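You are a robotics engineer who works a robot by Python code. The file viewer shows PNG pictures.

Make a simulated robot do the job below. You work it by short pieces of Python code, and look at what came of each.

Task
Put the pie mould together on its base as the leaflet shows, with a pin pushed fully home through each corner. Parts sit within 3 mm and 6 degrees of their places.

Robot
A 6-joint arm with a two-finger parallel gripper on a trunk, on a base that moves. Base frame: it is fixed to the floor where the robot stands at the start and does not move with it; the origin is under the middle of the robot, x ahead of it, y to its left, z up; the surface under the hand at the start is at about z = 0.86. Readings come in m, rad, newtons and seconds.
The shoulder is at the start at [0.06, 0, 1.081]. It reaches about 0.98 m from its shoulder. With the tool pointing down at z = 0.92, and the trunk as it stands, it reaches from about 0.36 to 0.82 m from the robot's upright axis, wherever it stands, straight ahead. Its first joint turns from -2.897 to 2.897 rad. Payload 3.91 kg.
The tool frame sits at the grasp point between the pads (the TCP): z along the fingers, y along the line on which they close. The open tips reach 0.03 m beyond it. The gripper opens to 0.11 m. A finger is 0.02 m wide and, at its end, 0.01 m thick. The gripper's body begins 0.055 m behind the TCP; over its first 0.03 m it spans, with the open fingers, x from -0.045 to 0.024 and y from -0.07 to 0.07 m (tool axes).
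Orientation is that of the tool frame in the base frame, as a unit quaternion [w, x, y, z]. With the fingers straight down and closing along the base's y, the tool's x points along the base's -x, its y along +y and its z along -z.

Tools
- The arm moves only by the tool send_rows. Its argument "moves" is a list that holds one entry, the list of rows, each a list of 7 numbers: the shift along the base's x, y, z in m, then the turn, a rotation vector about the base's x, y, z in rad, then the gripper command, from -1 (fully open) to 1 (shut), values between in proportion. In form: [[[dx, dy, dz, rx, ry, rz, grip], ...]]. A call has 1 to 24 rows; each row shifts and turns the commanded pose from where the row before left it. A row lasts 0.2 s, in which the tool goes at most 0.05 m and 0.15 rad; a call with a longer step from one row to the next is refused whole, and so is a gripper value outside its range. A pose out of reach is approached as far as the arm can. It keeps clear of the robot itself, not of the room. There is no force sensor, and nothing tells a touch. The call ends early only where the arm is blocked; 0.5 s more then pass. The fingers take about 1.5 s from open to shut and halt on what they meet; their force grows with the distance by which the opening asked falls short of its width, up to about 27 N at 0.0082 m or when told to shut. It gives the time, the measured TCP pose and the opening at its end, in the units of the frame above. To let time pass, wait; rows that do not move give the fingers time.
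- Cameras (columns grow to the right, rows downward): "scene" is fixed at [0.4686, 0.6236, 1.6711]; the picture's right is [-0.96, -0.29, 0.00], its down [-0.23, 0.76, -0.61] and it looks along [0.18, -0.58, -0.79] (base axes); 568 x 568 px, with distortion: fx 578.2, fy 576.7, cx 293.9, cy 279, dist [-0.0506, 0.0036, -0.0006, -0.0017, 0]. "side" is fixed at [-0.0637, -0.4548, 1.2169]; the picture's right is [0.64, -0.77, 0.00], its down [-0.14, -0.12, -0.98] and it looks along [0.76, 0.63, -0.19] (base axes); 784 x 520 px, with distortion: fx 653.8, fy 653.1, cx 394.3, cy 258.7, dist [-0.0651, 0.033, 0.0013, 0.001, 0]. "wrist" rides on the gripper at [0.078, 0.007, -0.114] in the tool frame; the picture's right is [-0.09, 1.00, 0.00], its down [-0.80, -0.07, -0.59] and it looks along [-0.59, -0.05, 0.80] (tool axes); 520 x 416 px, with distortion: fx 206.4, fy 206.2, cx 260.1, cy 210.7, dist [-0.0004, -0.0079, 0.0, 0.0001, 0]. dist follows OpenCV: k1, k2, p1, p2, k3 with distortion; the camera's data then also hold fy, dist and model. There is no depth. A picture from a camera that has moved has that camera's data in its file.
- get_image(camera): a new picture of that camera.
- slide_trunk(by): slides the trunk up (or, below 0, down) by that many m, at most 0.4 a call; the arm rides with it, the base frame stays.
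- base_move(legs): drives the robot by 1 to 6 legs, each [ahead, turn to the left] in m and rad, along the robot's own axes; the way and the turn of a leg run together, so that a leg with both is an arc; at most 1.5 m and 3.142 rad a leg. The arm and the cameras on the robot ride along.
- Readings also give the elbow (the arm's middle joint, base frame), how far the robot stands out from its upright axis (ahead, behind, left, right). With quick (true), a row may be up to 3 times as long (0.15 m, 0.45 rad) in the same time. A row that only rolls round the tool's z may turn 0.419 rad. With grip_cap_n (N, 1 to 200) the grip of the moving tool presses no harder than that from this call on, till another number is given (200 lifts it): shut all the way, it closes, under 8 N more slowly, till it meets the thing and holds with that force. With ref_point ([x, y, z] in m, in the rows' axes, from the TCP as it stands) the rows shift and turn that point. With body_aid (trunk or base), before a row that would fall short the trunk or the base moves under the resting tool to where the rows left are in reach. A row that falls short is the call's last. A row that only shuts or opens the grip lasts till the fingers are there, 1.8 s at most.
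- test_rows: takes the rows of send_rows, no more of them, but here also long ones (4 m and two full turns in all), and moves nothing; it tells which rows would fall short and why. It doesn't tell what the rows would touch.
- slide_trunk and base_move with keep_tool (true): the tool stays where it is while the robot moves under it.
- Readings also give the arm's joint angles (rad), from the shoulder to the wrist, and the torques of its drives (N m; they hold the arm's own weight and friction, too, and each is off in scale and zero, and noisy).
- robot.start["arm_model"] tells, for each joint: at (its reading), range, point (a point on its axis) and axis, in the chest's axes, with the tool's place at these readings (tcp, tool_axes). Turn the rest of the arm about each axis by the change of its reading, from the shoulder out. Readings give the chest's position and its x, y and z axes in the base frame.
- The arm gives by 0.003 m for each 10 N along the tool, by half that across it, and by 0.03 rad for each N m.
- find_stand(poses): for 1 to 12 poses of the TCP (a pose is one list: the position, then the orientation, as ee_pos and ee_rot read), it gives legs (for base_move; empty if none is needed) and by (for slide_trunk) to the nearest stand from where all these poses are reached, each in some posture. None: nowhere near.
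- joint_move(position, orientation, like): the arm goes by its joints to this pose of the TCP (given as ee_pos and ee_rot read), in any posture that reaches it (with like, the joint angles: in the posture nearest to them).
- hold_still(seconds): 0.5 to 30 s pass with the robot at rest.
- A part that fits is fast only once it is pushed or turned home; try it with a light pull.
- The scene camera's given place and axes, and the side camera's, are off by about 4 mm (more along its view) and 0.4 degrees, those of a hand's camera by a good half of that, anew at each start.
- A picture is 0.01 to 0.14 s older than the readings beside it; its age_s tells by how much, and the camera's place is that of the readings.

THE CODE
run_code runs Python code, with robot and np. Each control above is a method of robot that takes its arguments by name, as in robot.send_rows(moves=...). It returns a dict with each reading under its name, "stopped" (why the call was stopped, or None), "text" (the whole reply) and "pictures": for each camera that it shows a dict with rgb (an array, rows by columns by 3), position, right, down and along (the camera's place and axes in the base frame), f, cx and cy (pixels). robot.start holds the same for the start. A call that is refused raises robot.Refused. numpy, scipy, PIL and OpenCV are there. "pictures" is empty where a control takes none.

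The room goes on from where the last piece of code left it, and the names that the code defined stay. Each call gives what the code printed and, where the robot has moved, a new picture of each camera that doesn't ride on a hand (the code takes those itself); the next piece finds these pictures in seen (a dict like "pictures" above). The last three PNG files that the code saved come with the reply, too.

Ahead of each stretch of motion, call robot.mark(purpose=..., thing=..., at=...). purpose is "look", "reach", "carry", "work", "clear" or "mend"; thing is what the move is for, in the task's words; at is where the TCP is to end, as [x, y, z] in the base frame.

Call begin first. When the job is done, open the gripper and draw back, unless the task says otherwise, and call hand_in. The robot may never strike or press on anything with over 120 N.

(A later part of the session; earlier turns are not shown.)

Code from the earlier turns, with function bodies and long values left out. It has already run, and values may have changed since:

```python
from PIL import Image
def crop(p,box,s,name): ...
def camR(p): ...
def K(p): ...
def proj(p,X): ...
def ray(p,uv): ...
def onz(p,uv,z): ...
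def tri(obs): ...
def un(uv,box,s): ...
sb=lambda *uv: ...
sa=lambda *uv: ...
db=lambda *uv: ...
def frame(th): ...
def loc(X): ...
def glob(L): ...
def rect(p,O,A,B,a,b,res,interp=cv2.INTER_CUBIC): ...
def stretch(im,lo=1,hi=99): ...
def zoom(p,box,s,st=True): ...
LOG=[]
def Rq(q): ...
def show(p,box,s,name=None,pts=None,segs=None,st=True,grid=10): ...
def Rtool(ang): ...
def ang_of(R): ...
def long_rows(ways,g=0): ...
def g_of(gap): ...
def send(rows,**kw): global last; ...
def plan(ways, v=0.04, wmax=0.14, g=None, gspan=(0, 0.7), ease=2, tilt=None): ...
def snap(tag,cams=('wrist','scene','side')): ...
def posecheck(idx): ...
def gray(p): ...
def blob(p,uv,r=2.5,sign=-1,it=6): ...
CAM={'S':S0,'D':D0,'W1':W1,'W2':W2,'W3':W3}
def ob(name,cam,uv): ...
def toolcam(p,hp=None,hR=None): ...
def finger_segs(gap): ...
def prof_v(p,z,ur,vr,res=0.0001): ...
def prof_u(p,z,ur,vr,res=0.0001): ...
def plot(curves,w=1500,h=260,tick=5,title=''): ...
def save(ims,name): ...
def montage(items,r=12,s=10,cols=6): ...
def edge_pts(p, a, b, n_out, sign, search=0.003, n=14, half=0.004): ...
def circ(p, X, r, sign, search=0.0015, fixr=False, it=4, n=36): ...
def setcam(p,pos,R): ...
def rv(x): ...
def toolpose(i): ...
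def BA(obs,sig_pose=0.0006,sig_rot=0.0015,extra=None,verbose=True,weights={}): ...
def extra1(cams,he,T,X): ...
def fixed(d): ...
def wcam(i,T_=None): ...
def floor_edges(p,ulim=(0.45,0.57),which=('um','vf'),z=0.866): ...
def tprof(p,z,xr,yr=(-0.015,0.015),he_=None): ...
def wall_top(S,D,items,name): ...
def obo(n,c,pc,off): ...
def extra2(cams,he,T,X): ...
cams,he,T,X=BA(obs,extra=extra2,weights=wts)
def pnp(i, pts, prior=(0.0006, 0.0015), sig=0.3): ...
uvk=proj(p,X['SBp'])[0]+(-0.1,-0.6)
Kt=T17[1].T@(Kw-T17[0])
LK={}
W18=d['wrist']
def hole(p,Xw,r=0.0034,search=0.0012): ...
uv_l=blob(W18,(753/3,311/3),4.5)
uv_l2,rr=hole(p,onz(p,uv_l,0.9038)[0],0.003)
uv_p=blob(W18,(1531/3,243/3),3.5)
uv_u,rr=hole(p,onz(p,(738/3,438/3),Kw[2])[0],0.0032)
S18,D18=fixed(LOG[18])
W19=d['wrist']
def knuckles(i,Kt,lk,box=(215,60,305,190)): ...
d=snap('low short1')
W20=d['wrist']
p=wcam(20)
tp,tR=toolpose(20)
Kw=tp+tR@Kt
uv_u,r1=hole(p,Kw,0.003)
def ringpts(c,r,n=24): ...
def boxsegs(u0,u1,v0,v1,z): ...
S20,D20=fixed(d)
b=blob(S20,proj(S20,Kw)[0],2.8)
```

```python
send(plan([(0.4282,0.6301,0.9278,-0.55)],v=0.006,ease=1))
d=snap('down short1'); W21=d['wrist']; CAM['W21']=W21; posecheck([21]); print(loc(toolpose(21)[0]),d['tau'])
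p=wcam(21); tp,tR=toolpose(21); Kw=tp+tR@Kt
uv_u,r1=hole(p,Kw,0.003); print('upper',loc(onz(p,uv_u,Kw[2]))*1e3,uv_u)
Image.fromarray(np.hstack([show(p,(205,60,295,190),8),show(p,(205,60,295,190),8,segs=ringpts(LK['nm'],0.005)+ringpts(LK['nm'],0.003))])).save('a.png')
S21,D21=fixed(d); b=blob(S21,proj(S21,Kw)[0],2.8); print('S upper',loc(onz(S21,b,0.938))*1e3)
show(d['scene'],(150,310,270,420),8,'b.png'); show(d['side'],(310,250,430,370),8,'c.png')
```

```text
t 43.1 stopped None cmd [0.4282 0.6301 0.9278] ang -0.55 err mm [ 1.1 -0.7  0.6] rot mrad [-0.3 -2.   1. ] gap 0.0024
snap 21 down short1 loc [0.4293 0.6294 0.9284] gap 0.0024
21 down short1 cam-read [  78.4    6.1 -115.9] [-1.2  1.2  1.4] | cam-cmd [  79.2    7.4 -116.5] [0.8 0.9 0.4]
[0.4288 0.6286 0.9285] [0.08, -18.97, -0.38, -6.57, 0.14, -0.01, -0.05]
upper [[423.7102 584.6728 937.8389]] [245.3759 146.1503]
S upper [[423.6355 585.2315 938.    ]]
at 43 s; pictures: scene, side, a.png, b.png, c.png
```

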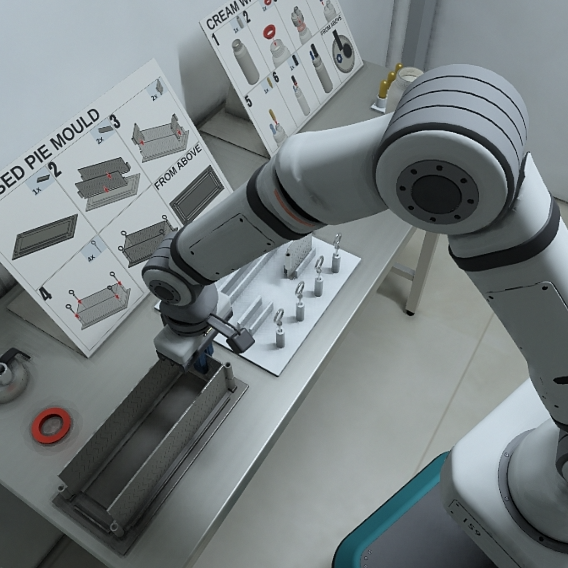

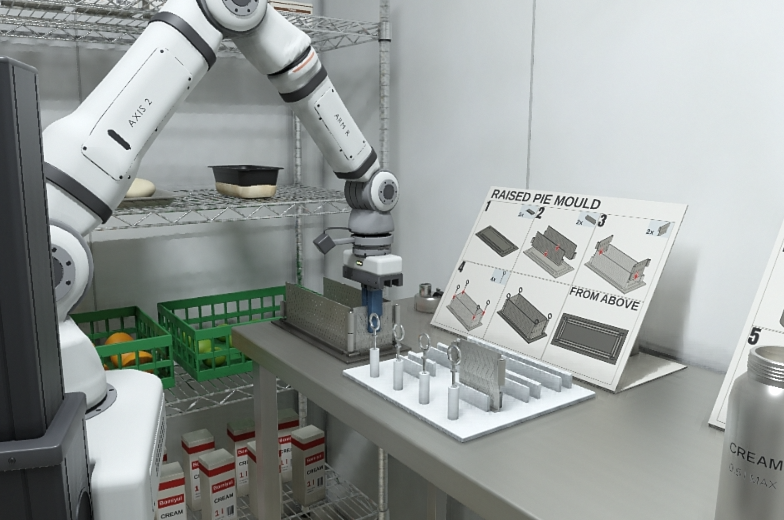

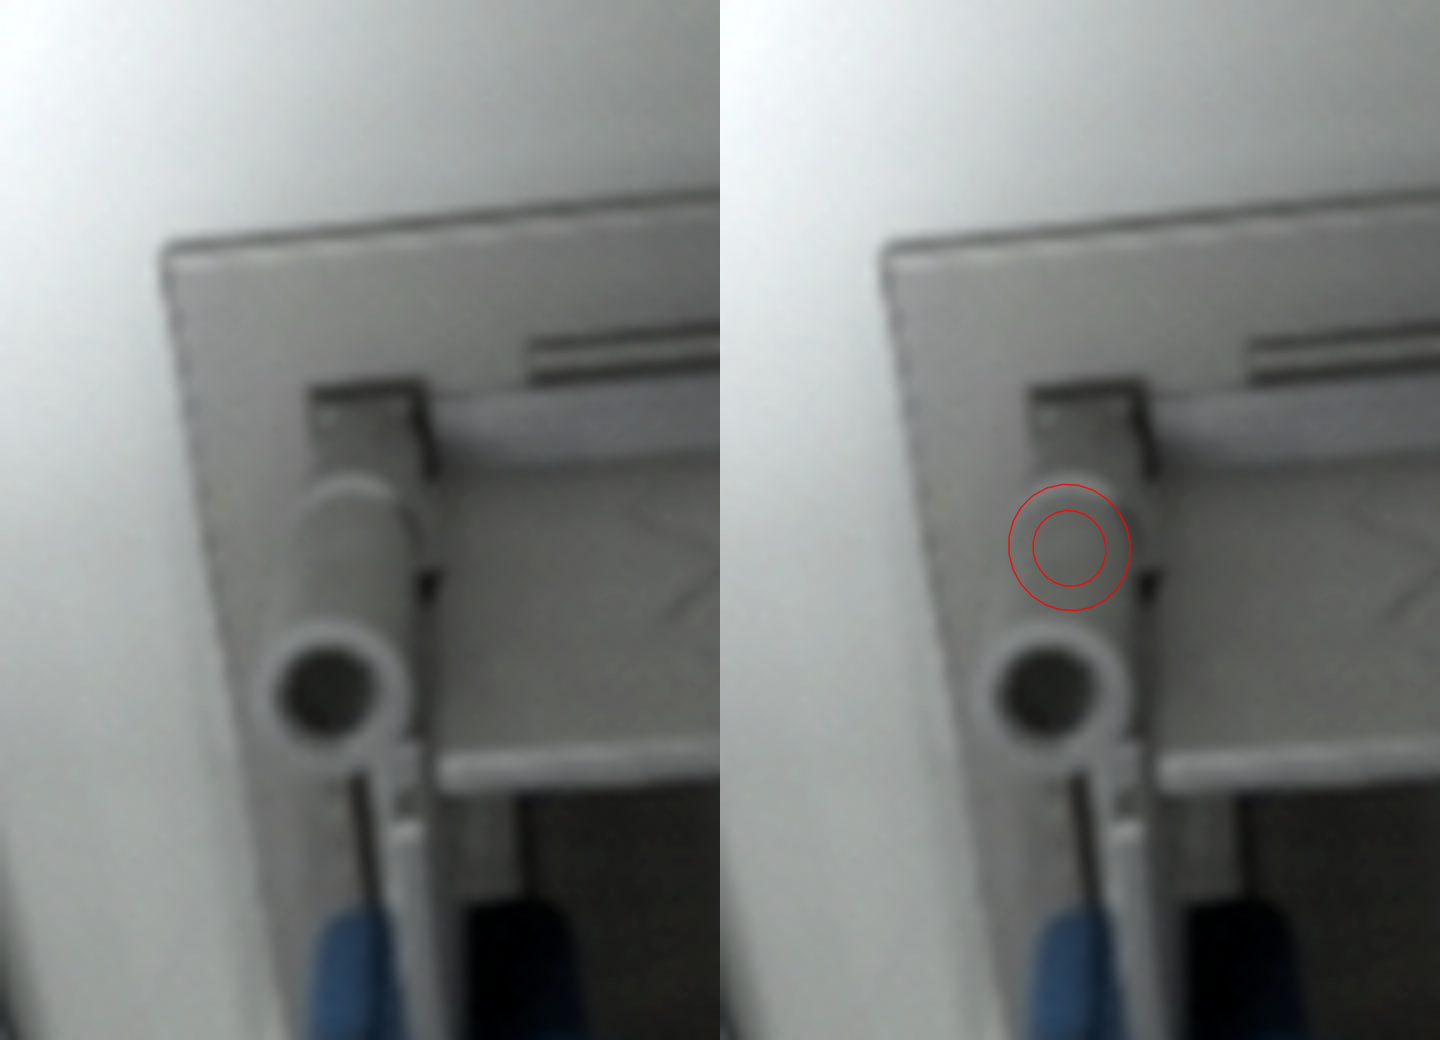

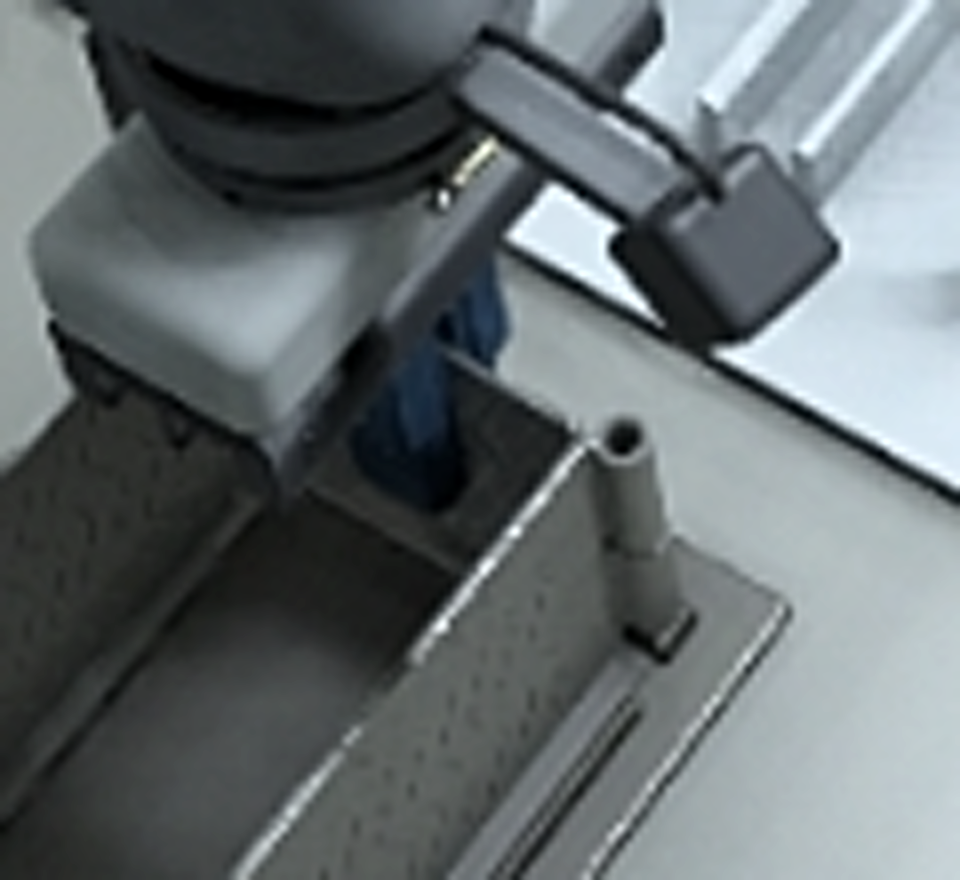

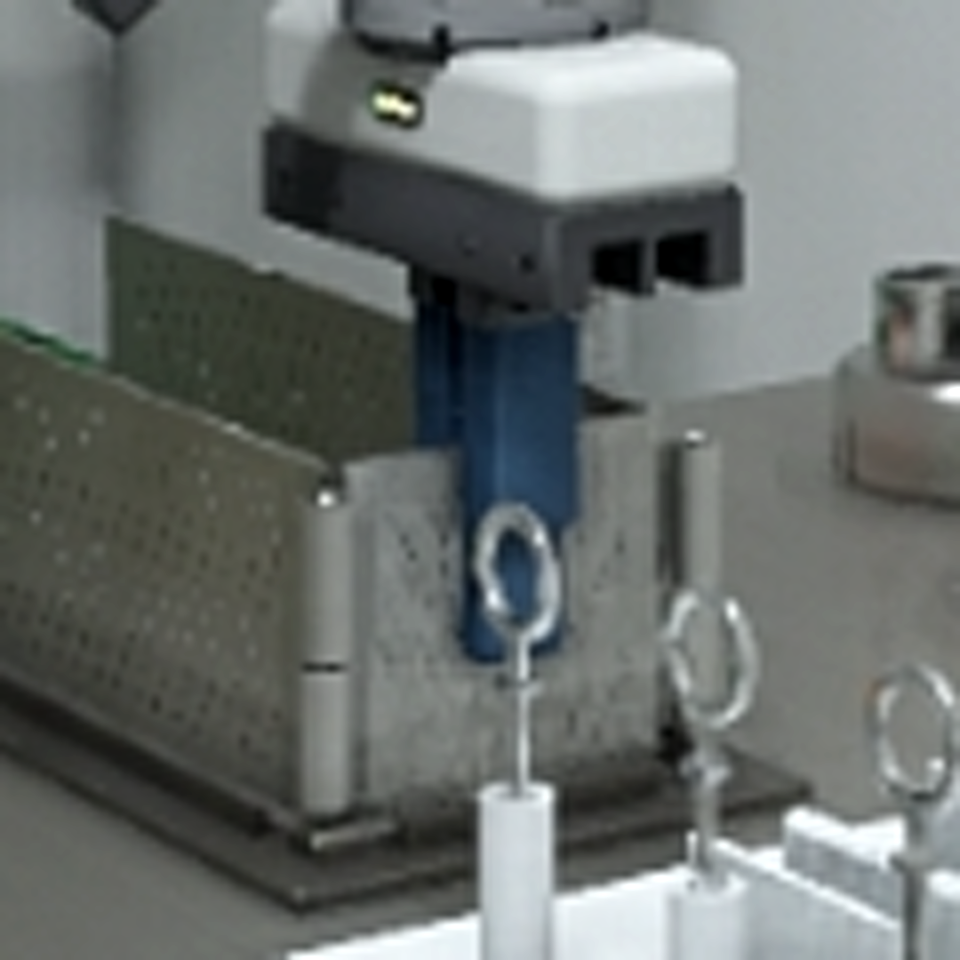

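```python
robot.mark(purpose='clear',thing='first short wall',at=glob([0.4282,0.6301,0.99]).tolist())
send([[0,0,0,0,0,0,g_of(0.022)]])
robot.mark(purpose='reach',thing='second short wall',at=glob([0.1600,0.6277,0.933]).tolist())
send(plan([(0.4282,0.6301,0.98,-0.55),(0.395,0.630,1.018,-14),(0.20,0.628,1.018,-82),(0.1600,0.6277,0.99,-90.3)]))
d=snap('above short2'); W22=d['wrist']; CAM['W22']=W22; posecheck([22]); print(loc(toolpose(22)[0]))
crop(W22,(0,0,520,280),3,'a.png')
S22,D22=fixed(d)
for L in ((0.4236,0.585,0.938),(0.4248,0.677,0.938)):
    b=blob(S22,proj(S22,glob(L))[0],2.7); print(loc(onz(S22,b,0.938))*1e3)
show(d['scene'],(150,310,270,420),8,'b.png')
p=wcam(22)
Image.fromarray(montage([(n,W22,proj(p,X[n])[0]) for n in ('SAm','SAp','Rnm','T1','T2','T3')],r=14,s=12,cols=3)).save('c.png')
```

```text
t 43.9 stopped None cmd [0.4282 0.6301 0.9278] ang -0.55 err mm [ 1.2 -0.6  0.2] rot mrad [-0.3 -2.   1. ] gap 0.0226
t 47.3 stopped None cmd [0.16   0.6277 0.99  ] ang -90.30 err mm [-0.3 -1.5  1. ] rot mrad [5.2 6.4 1.9] gap 0.0226
snap 22 above short2 loc [0.1597 0.6262 0.991 ] gap 0.0226
22 above short2 cam-read [  76.6    7.  -113.8] [ 1.2  1.6 -0.6] | cam-cmd [  77.6    7.7 -114.3] [-3.9 -4.9 -2.5]
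[0.1599 0.6264 0.9901]
[[423.4005 585.2363 938.    ]]
[[424.3755 676.9575 938.    ]]
at 47 s; pictures: scene, side, a.png, b.png, c.png
```

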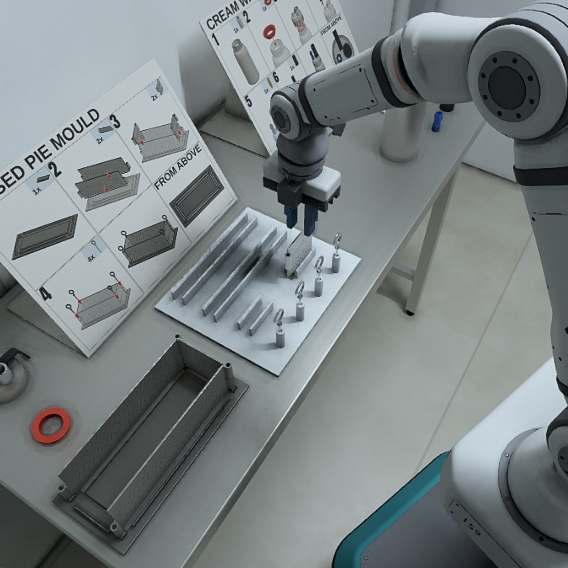

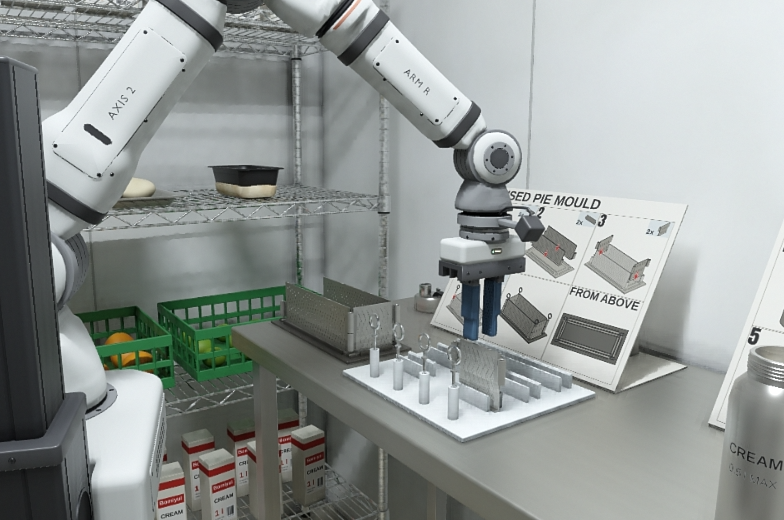

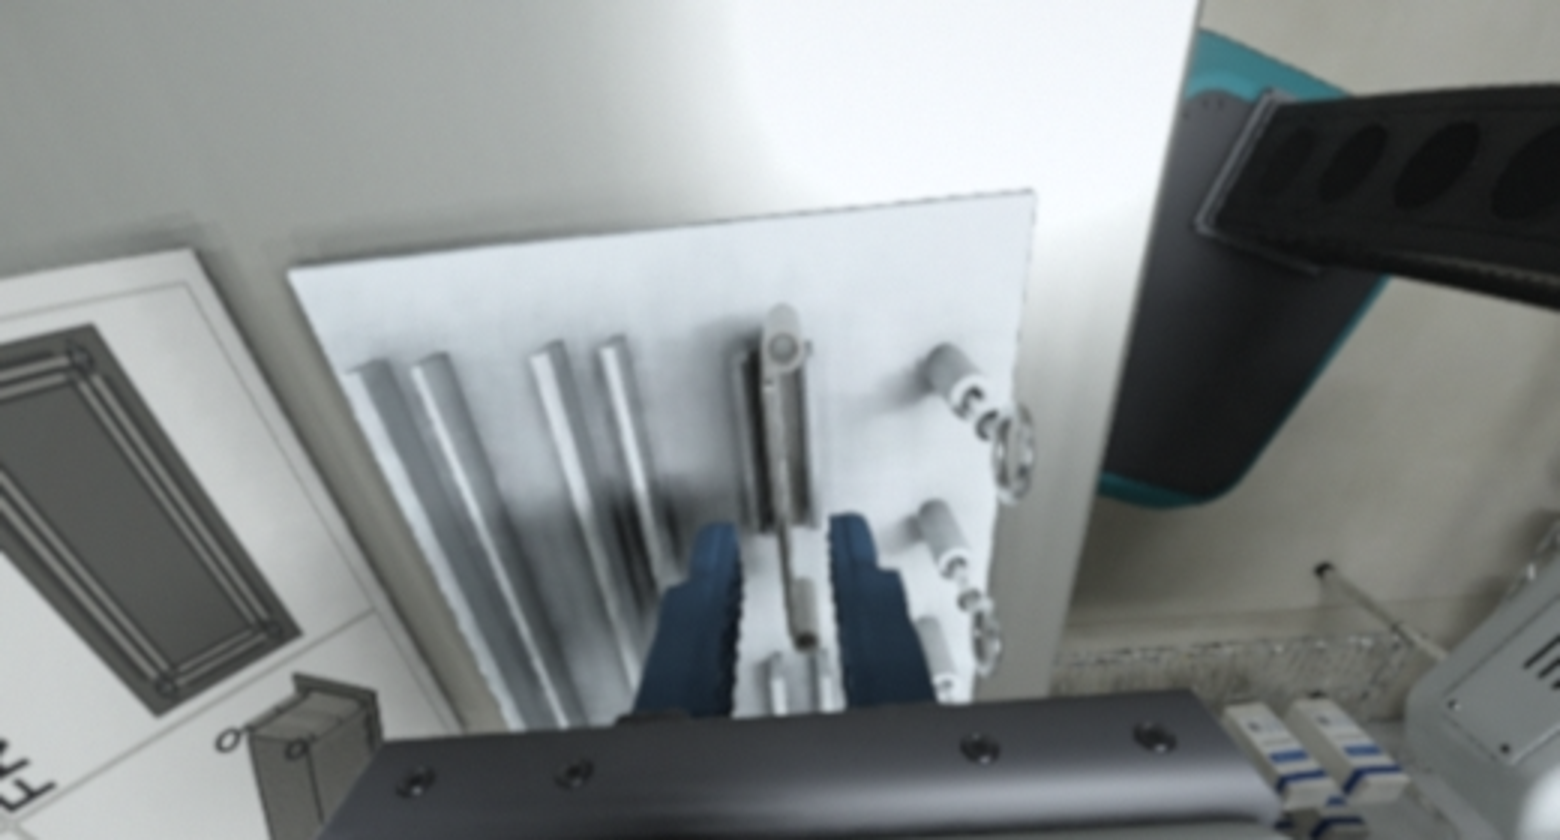

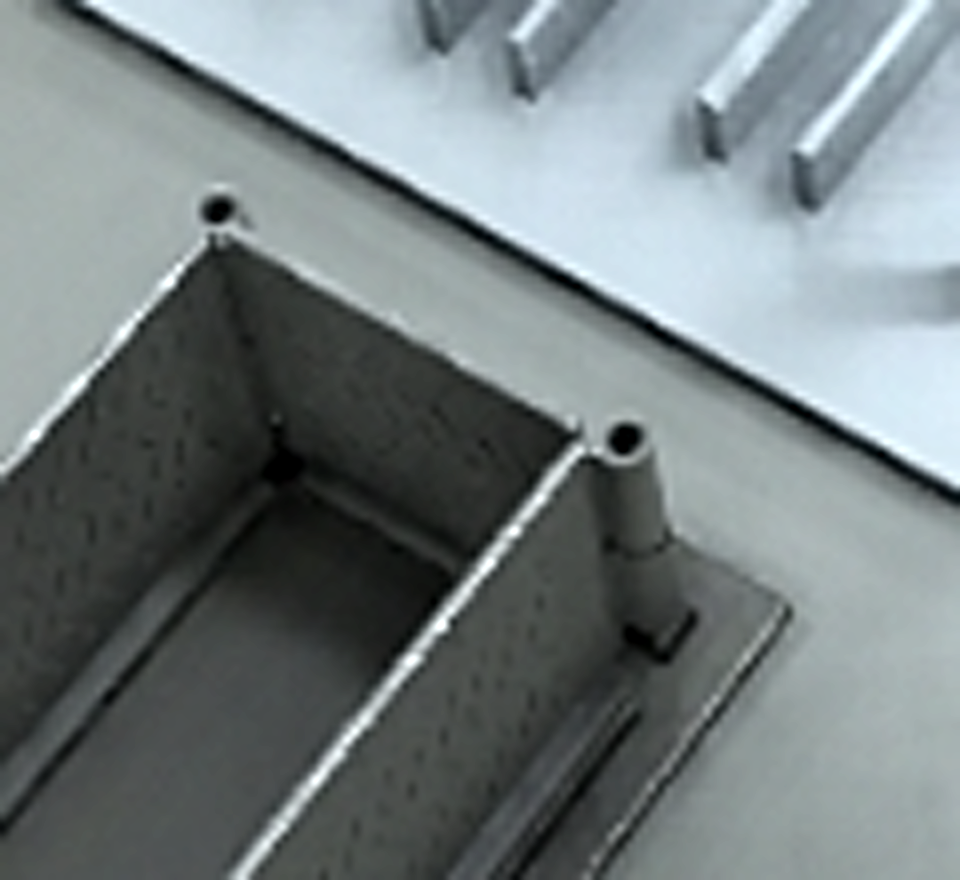

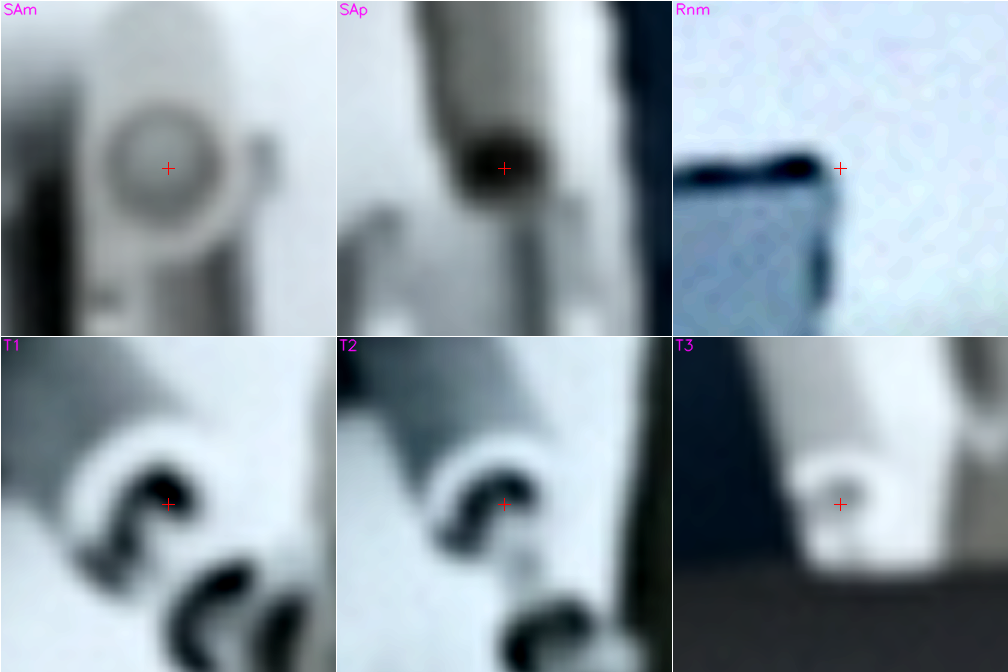

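```python
send(plan([(0.1600,0.6279,0.9325,-90.3)],v=0.03,g=g_of(0.014),gspan=(0.2,1),ease=1))
d=snap('astride short2'); W23=d['wrist']; CAM['W23']=W23; posecheck([23]); print(loc(toolpose(23)[0]))
p=wcam(23)
Image.fromarray(montage([(n,W23,proj(p,X[n])[0]) for n in ('SAm','Rnm','T1')],r=16,s=12,cols=3)).save('a.png')
tp,tR=toolpose(23); print(tR.T@(X['SAm']-tp)*1e3)
show(toolcam(W23,*he),(215,110,305,245),8,'b.png',segs=[((0.04,0,-0.013),(-0.01,0,-0.013))])
```

```text
t 48.3 stopped None cmd [0.16   0.6279 0.9325] ang -90.30 err mm [ 0.3 -0.7  0.4] rot mrad [5.2 6.4 1.9] gap 0.0146
snap 23 astride short2 loc [0.1603 0.6272 0.9329] gap 0.0146
23 astride short2 cam-read [  77.6    7.7 -114.9] [-1.7  1.2 -0.4] | cam-cmd [  78.1    7.7 -114.8] [-6.8 -5.3 -2.2]
[0.16   0.6269 0.9325]
[45.6121  4.7561 -8.8285]
at 48 s; pictures: scene, side, a.png, b.png
```

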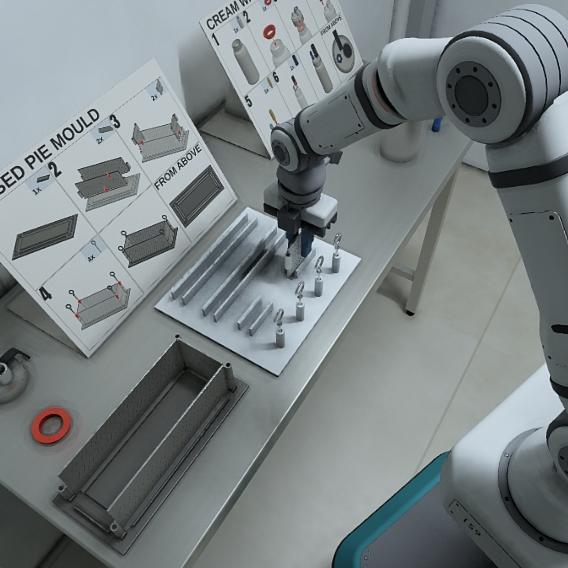

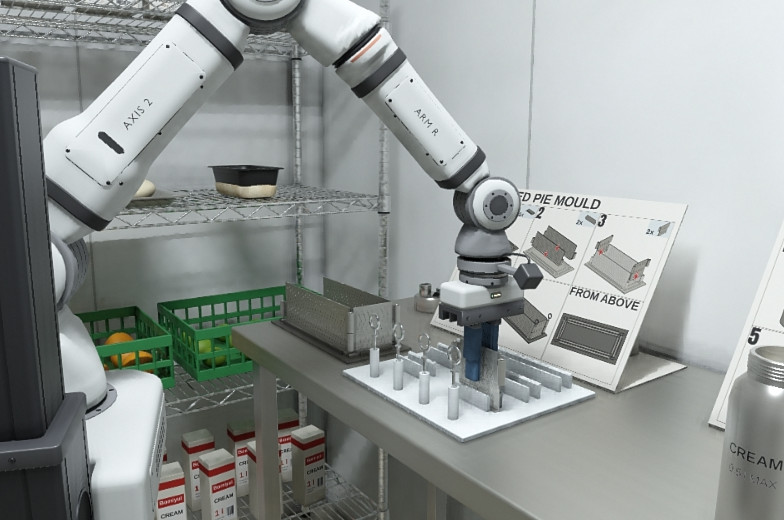

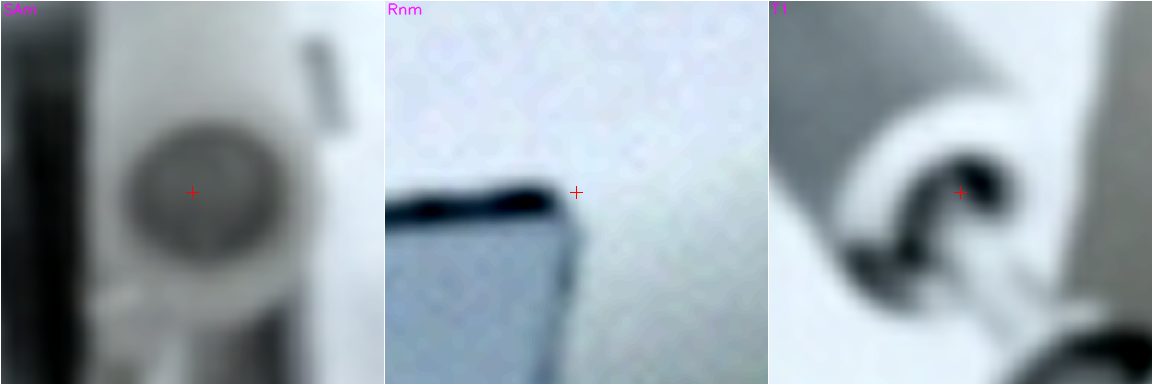

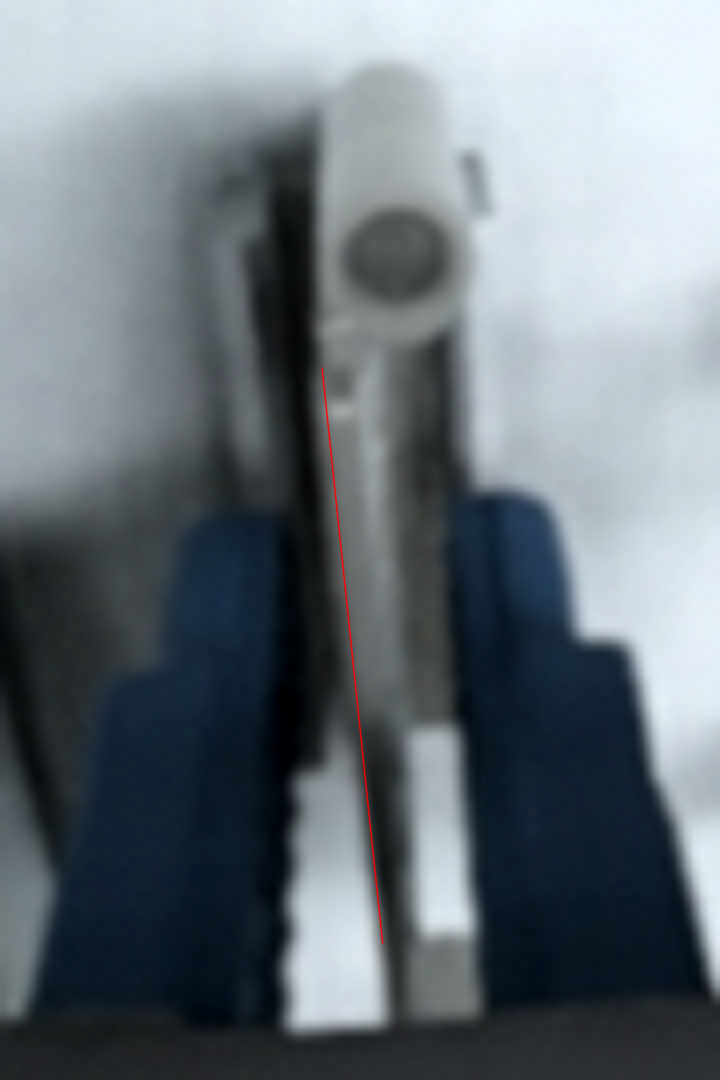

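```python
send([list(glob([0,-0.0007,0]))+[0,0,0,g_of(0.010)],[0,0,0,0,0,0,1.0]])
d=snap('grip short2'); W24=d['wrist']; CAM['W24']=W24; posecheck([24]); print(loc(toolpose(24)[0]))
p=wcam(24); tp,tR=toolpose(24)
uv,rr=hole(p,X['SAm'],0.003,0.0015); Kw=onz(p,uv,0.9411)[0]; Kt2=tR.T@(Kw-tp); print(uv,rr,loc(Kw)*1e3,Kt2*1e3)
Image.fromarray(montage([('k',W24,uv)]+[(n,W24,proj(p,X[n])[0]) for n in ('Rnm','T1')],r=16,s=12,cols=3)).save('a.png')
```

```text
t 49.7 stopped None cmd [0.16   0.6272 0.9325] ang -90.30 err mm [-0.5 -1.4 -1.5] rot mrad [3.6 5.2 1.9] gap 0.0025
snap 24 grip short2 loc [0.1595 0.6258 0.931 ] gap 0.0025
24 grip short2 cam-read [  76.9    6.5 -115.5] [-0.8 -0.2  2. ] | cam-cmd [  78.     7.4 -113.6] [-4.4 -5.4  0.2]
[0.1597 0.6262 0.931 ]
[262.5852 141.6828] 0.0032092633281382396 [113.6312 621.9037 941.1   ] [ 45.9443   4.5923 -10.341 ]
at 50 s; pictures: scene, side, a.png
```

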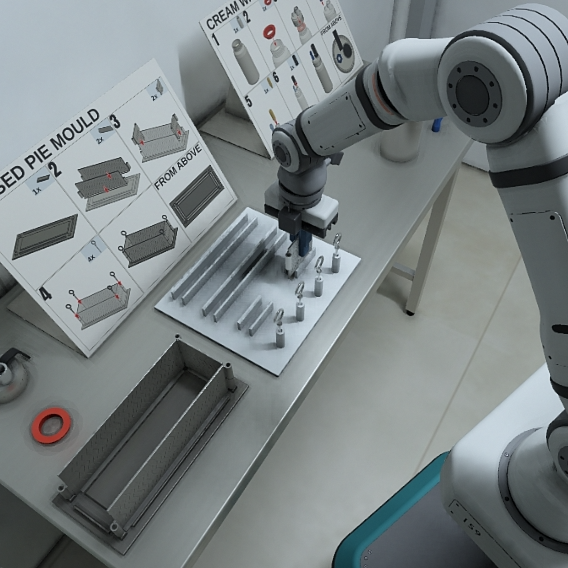

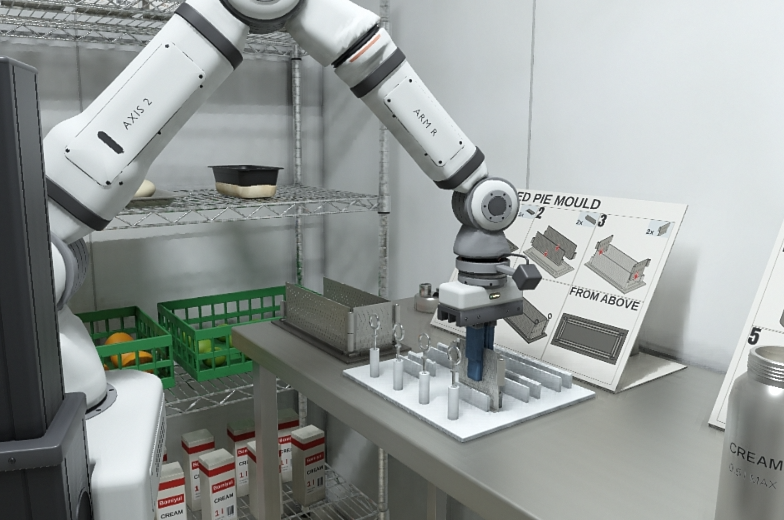

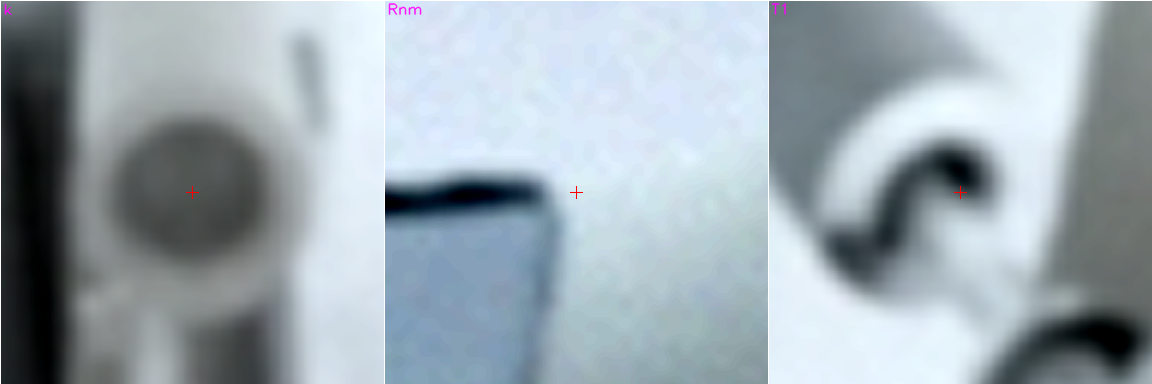

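```python
Kt2=np.array([0.0458,0.0045,-0.0097])
mid=loc(0.5*(LK['np']+LK['fp'])); tgt=np.array([mid[0]-Kt2[1],mid[1]-0.046+Kt2[0]]); print(tgt)
robot.mark(purpose='carry',thing='second short wall',at=glob([tgt[0],tgt[1],0.928]).tolist())
send(plan([(0.1600,0.6272,0.975,-90.3),(0.185,0.632,1.03,-84),(0.42,0.635,1.045,-35),(0.64,0.631,1.035,-2),(tgt[0]-0.0003,tgt[1]+0.001,1.017,-0.55)],v=0.045))
d=snap('hover short2'); W25=d['wrist']; CAM['W25']=W25; posecheck([25]); print(loc(toolpose(25)[0]))
knuckles(25,Kt2,LK['np'],box=(225,70,305,190))
crop(W25,(0,0,520,280),3,'b.png')
show(d['scene'],(10,420,170,568),7,'c.png')
```

```text
[0.6717 0.6295]
t 53.7 stopped None cmd [0.6714 0.6305 1.017 ] ang -0.55 err mm [ 3.5 -1.3  1.5] rot mrad [ 2.  -0.3  1. ] gap 0.0023
snap 25 hover short2 loc [0.6749 0.6292 1.0185] gap 0.0023
25 hover short2 cam-read [  77.     7.4 -113.8] [-2.1  0.7 -1.2] | cam-cmd [  78.    10.8 -115.5] [-1.9  2.7 -2.3]
[0.6751 0.6292 1.0176]
upper [ 679.0625  583.5003 1027.4424] [262.4298 141.7972] lower [676.5731 583.4351 903.8   ] diff [  2.4894   0.0652 123.6424] r 0.003001140506252366 0.0029344727661709275
at 54 s; pictures: scene, side, a.png, b.png, c.png
```

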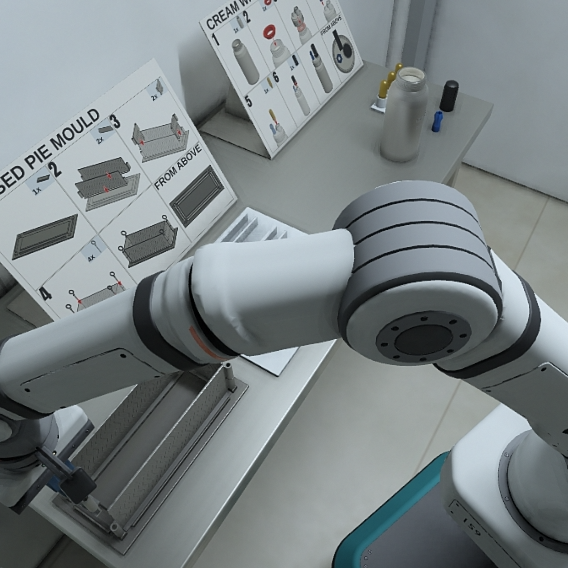

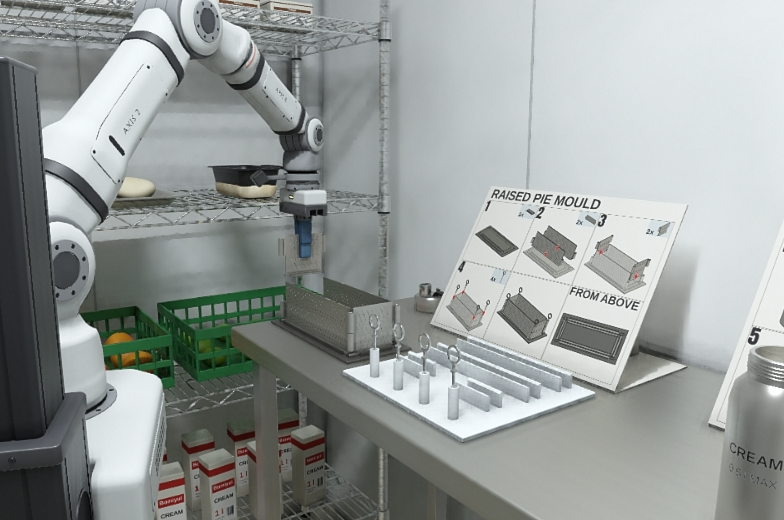

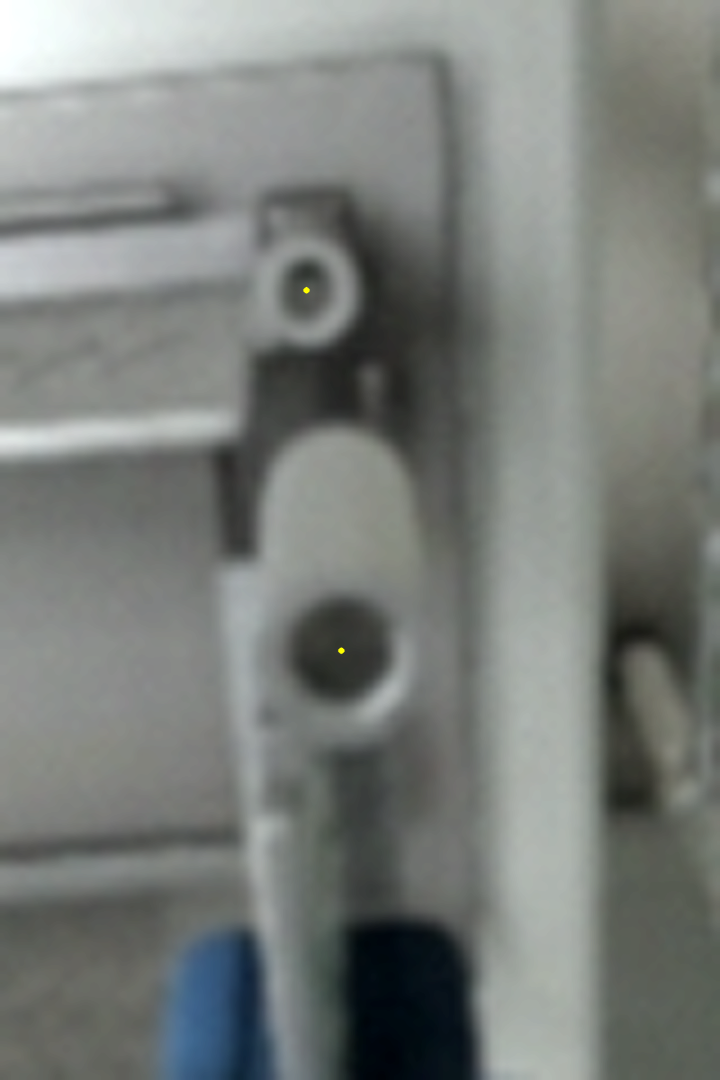

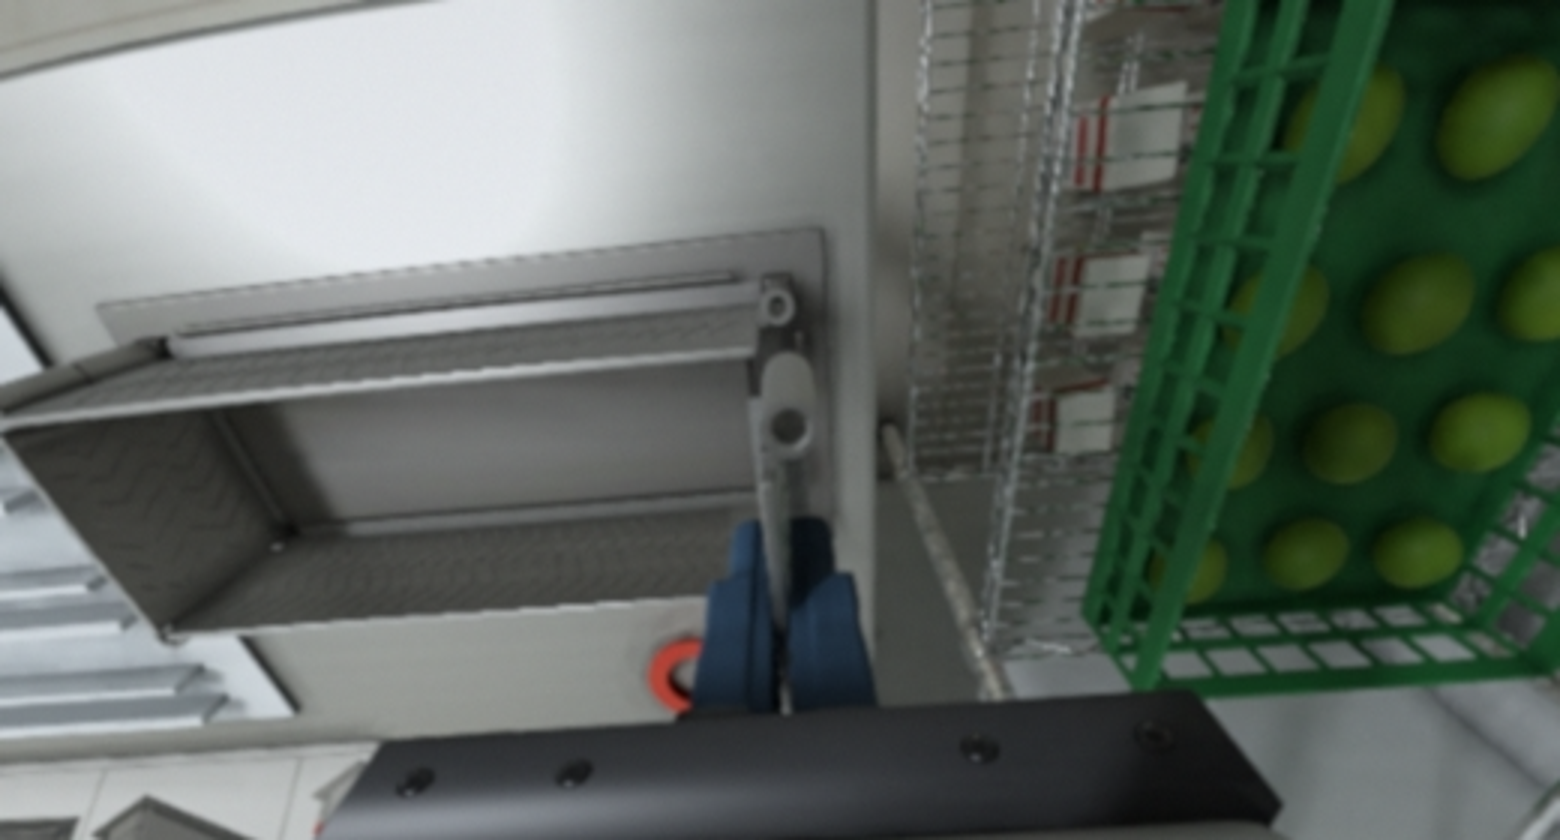

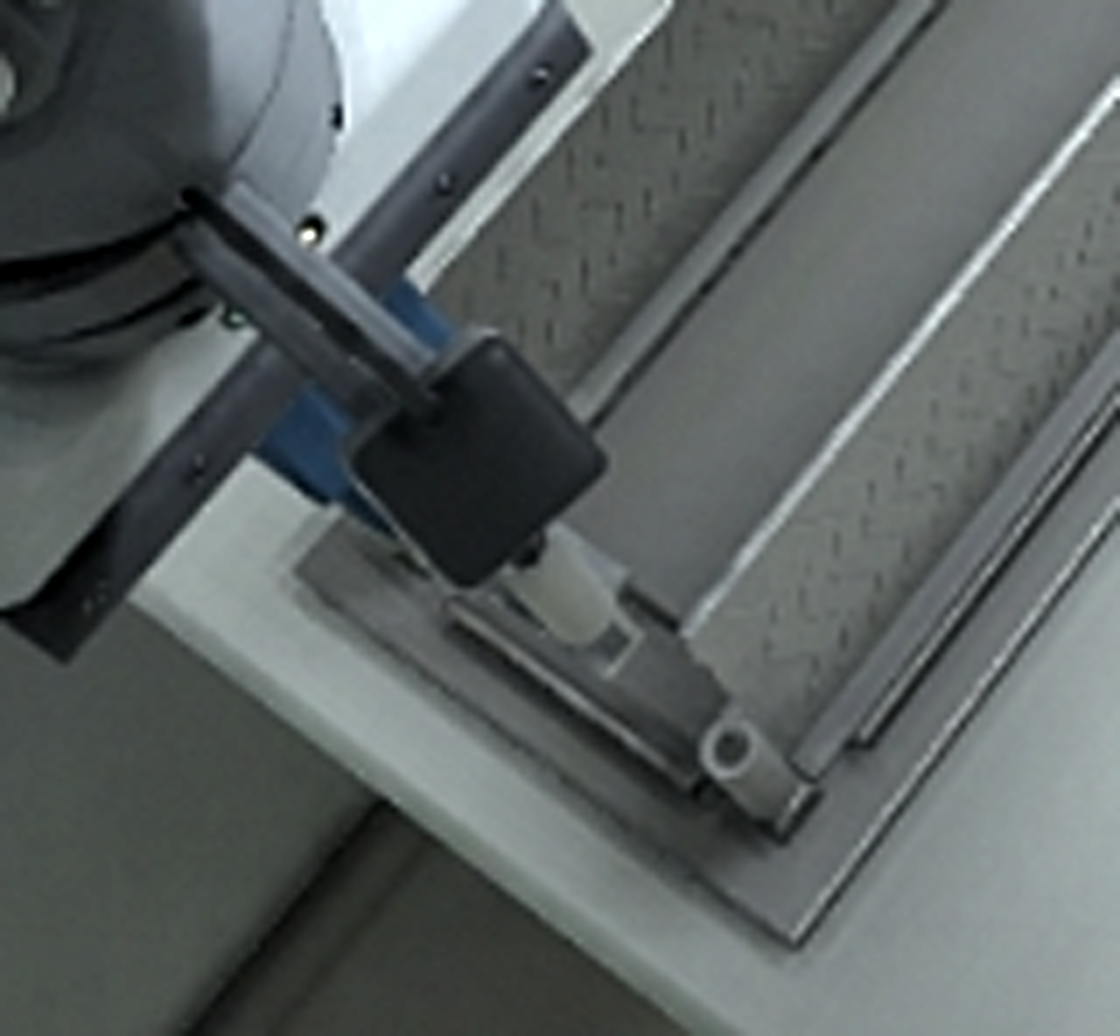

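```python
send(plan([(0.6706,0.6305,1.007,-0.55),(0.6705,0.6305,0.976,-0.55)],v=0.014,ease=1))
d=snap('half short2'); W26=d['wrist']; CAM['W26']=W26; posecheck([26]); print(loc(toolpose(26)[0]),d['tau'],LOG[25]['tau'])
knuckles(26,Kt2,LK['np'],box=(225,70,305,190))
show(d['scene'],(10,420,170,568),7,'b.png')
```

```text
t 54.9 stopped None cmd [0.6705 0.6305 0.976 ] ang -0.55 err mm [ 2.7  0.9 -0.4] rot mrad [ 2.  -0.3  1. ] gap 0.0023
snap 26 half short2 loc [0.6732 0.6314 0.9756] gap 0.0023
26 half short2 cam-read [  77.6    5.6 -114.3] [-2.   1.3 -1.8] | cam-cmd [  76.5    8.2 -114.1] [-1.8  3.3 -2.8]
[0.6725 0.6311 0.9749] [-0.27, -21.86, -0.29, -8.02, 0.15, -0.09, 0.02] [-0.25, -21.55, -0.32, -8.2, 0.1, -0.08, -0.01]
upper [676.4611 585.3684 984.7827] [262.4058 141.8079] lower [675.8474 583.5428 903.8   ] diff [ 0.6137  1.8256 80.9827] r 0.002983888574087146 0.003114066597427815
at 55 s; pictures: scene, side, a.png, b.png
```

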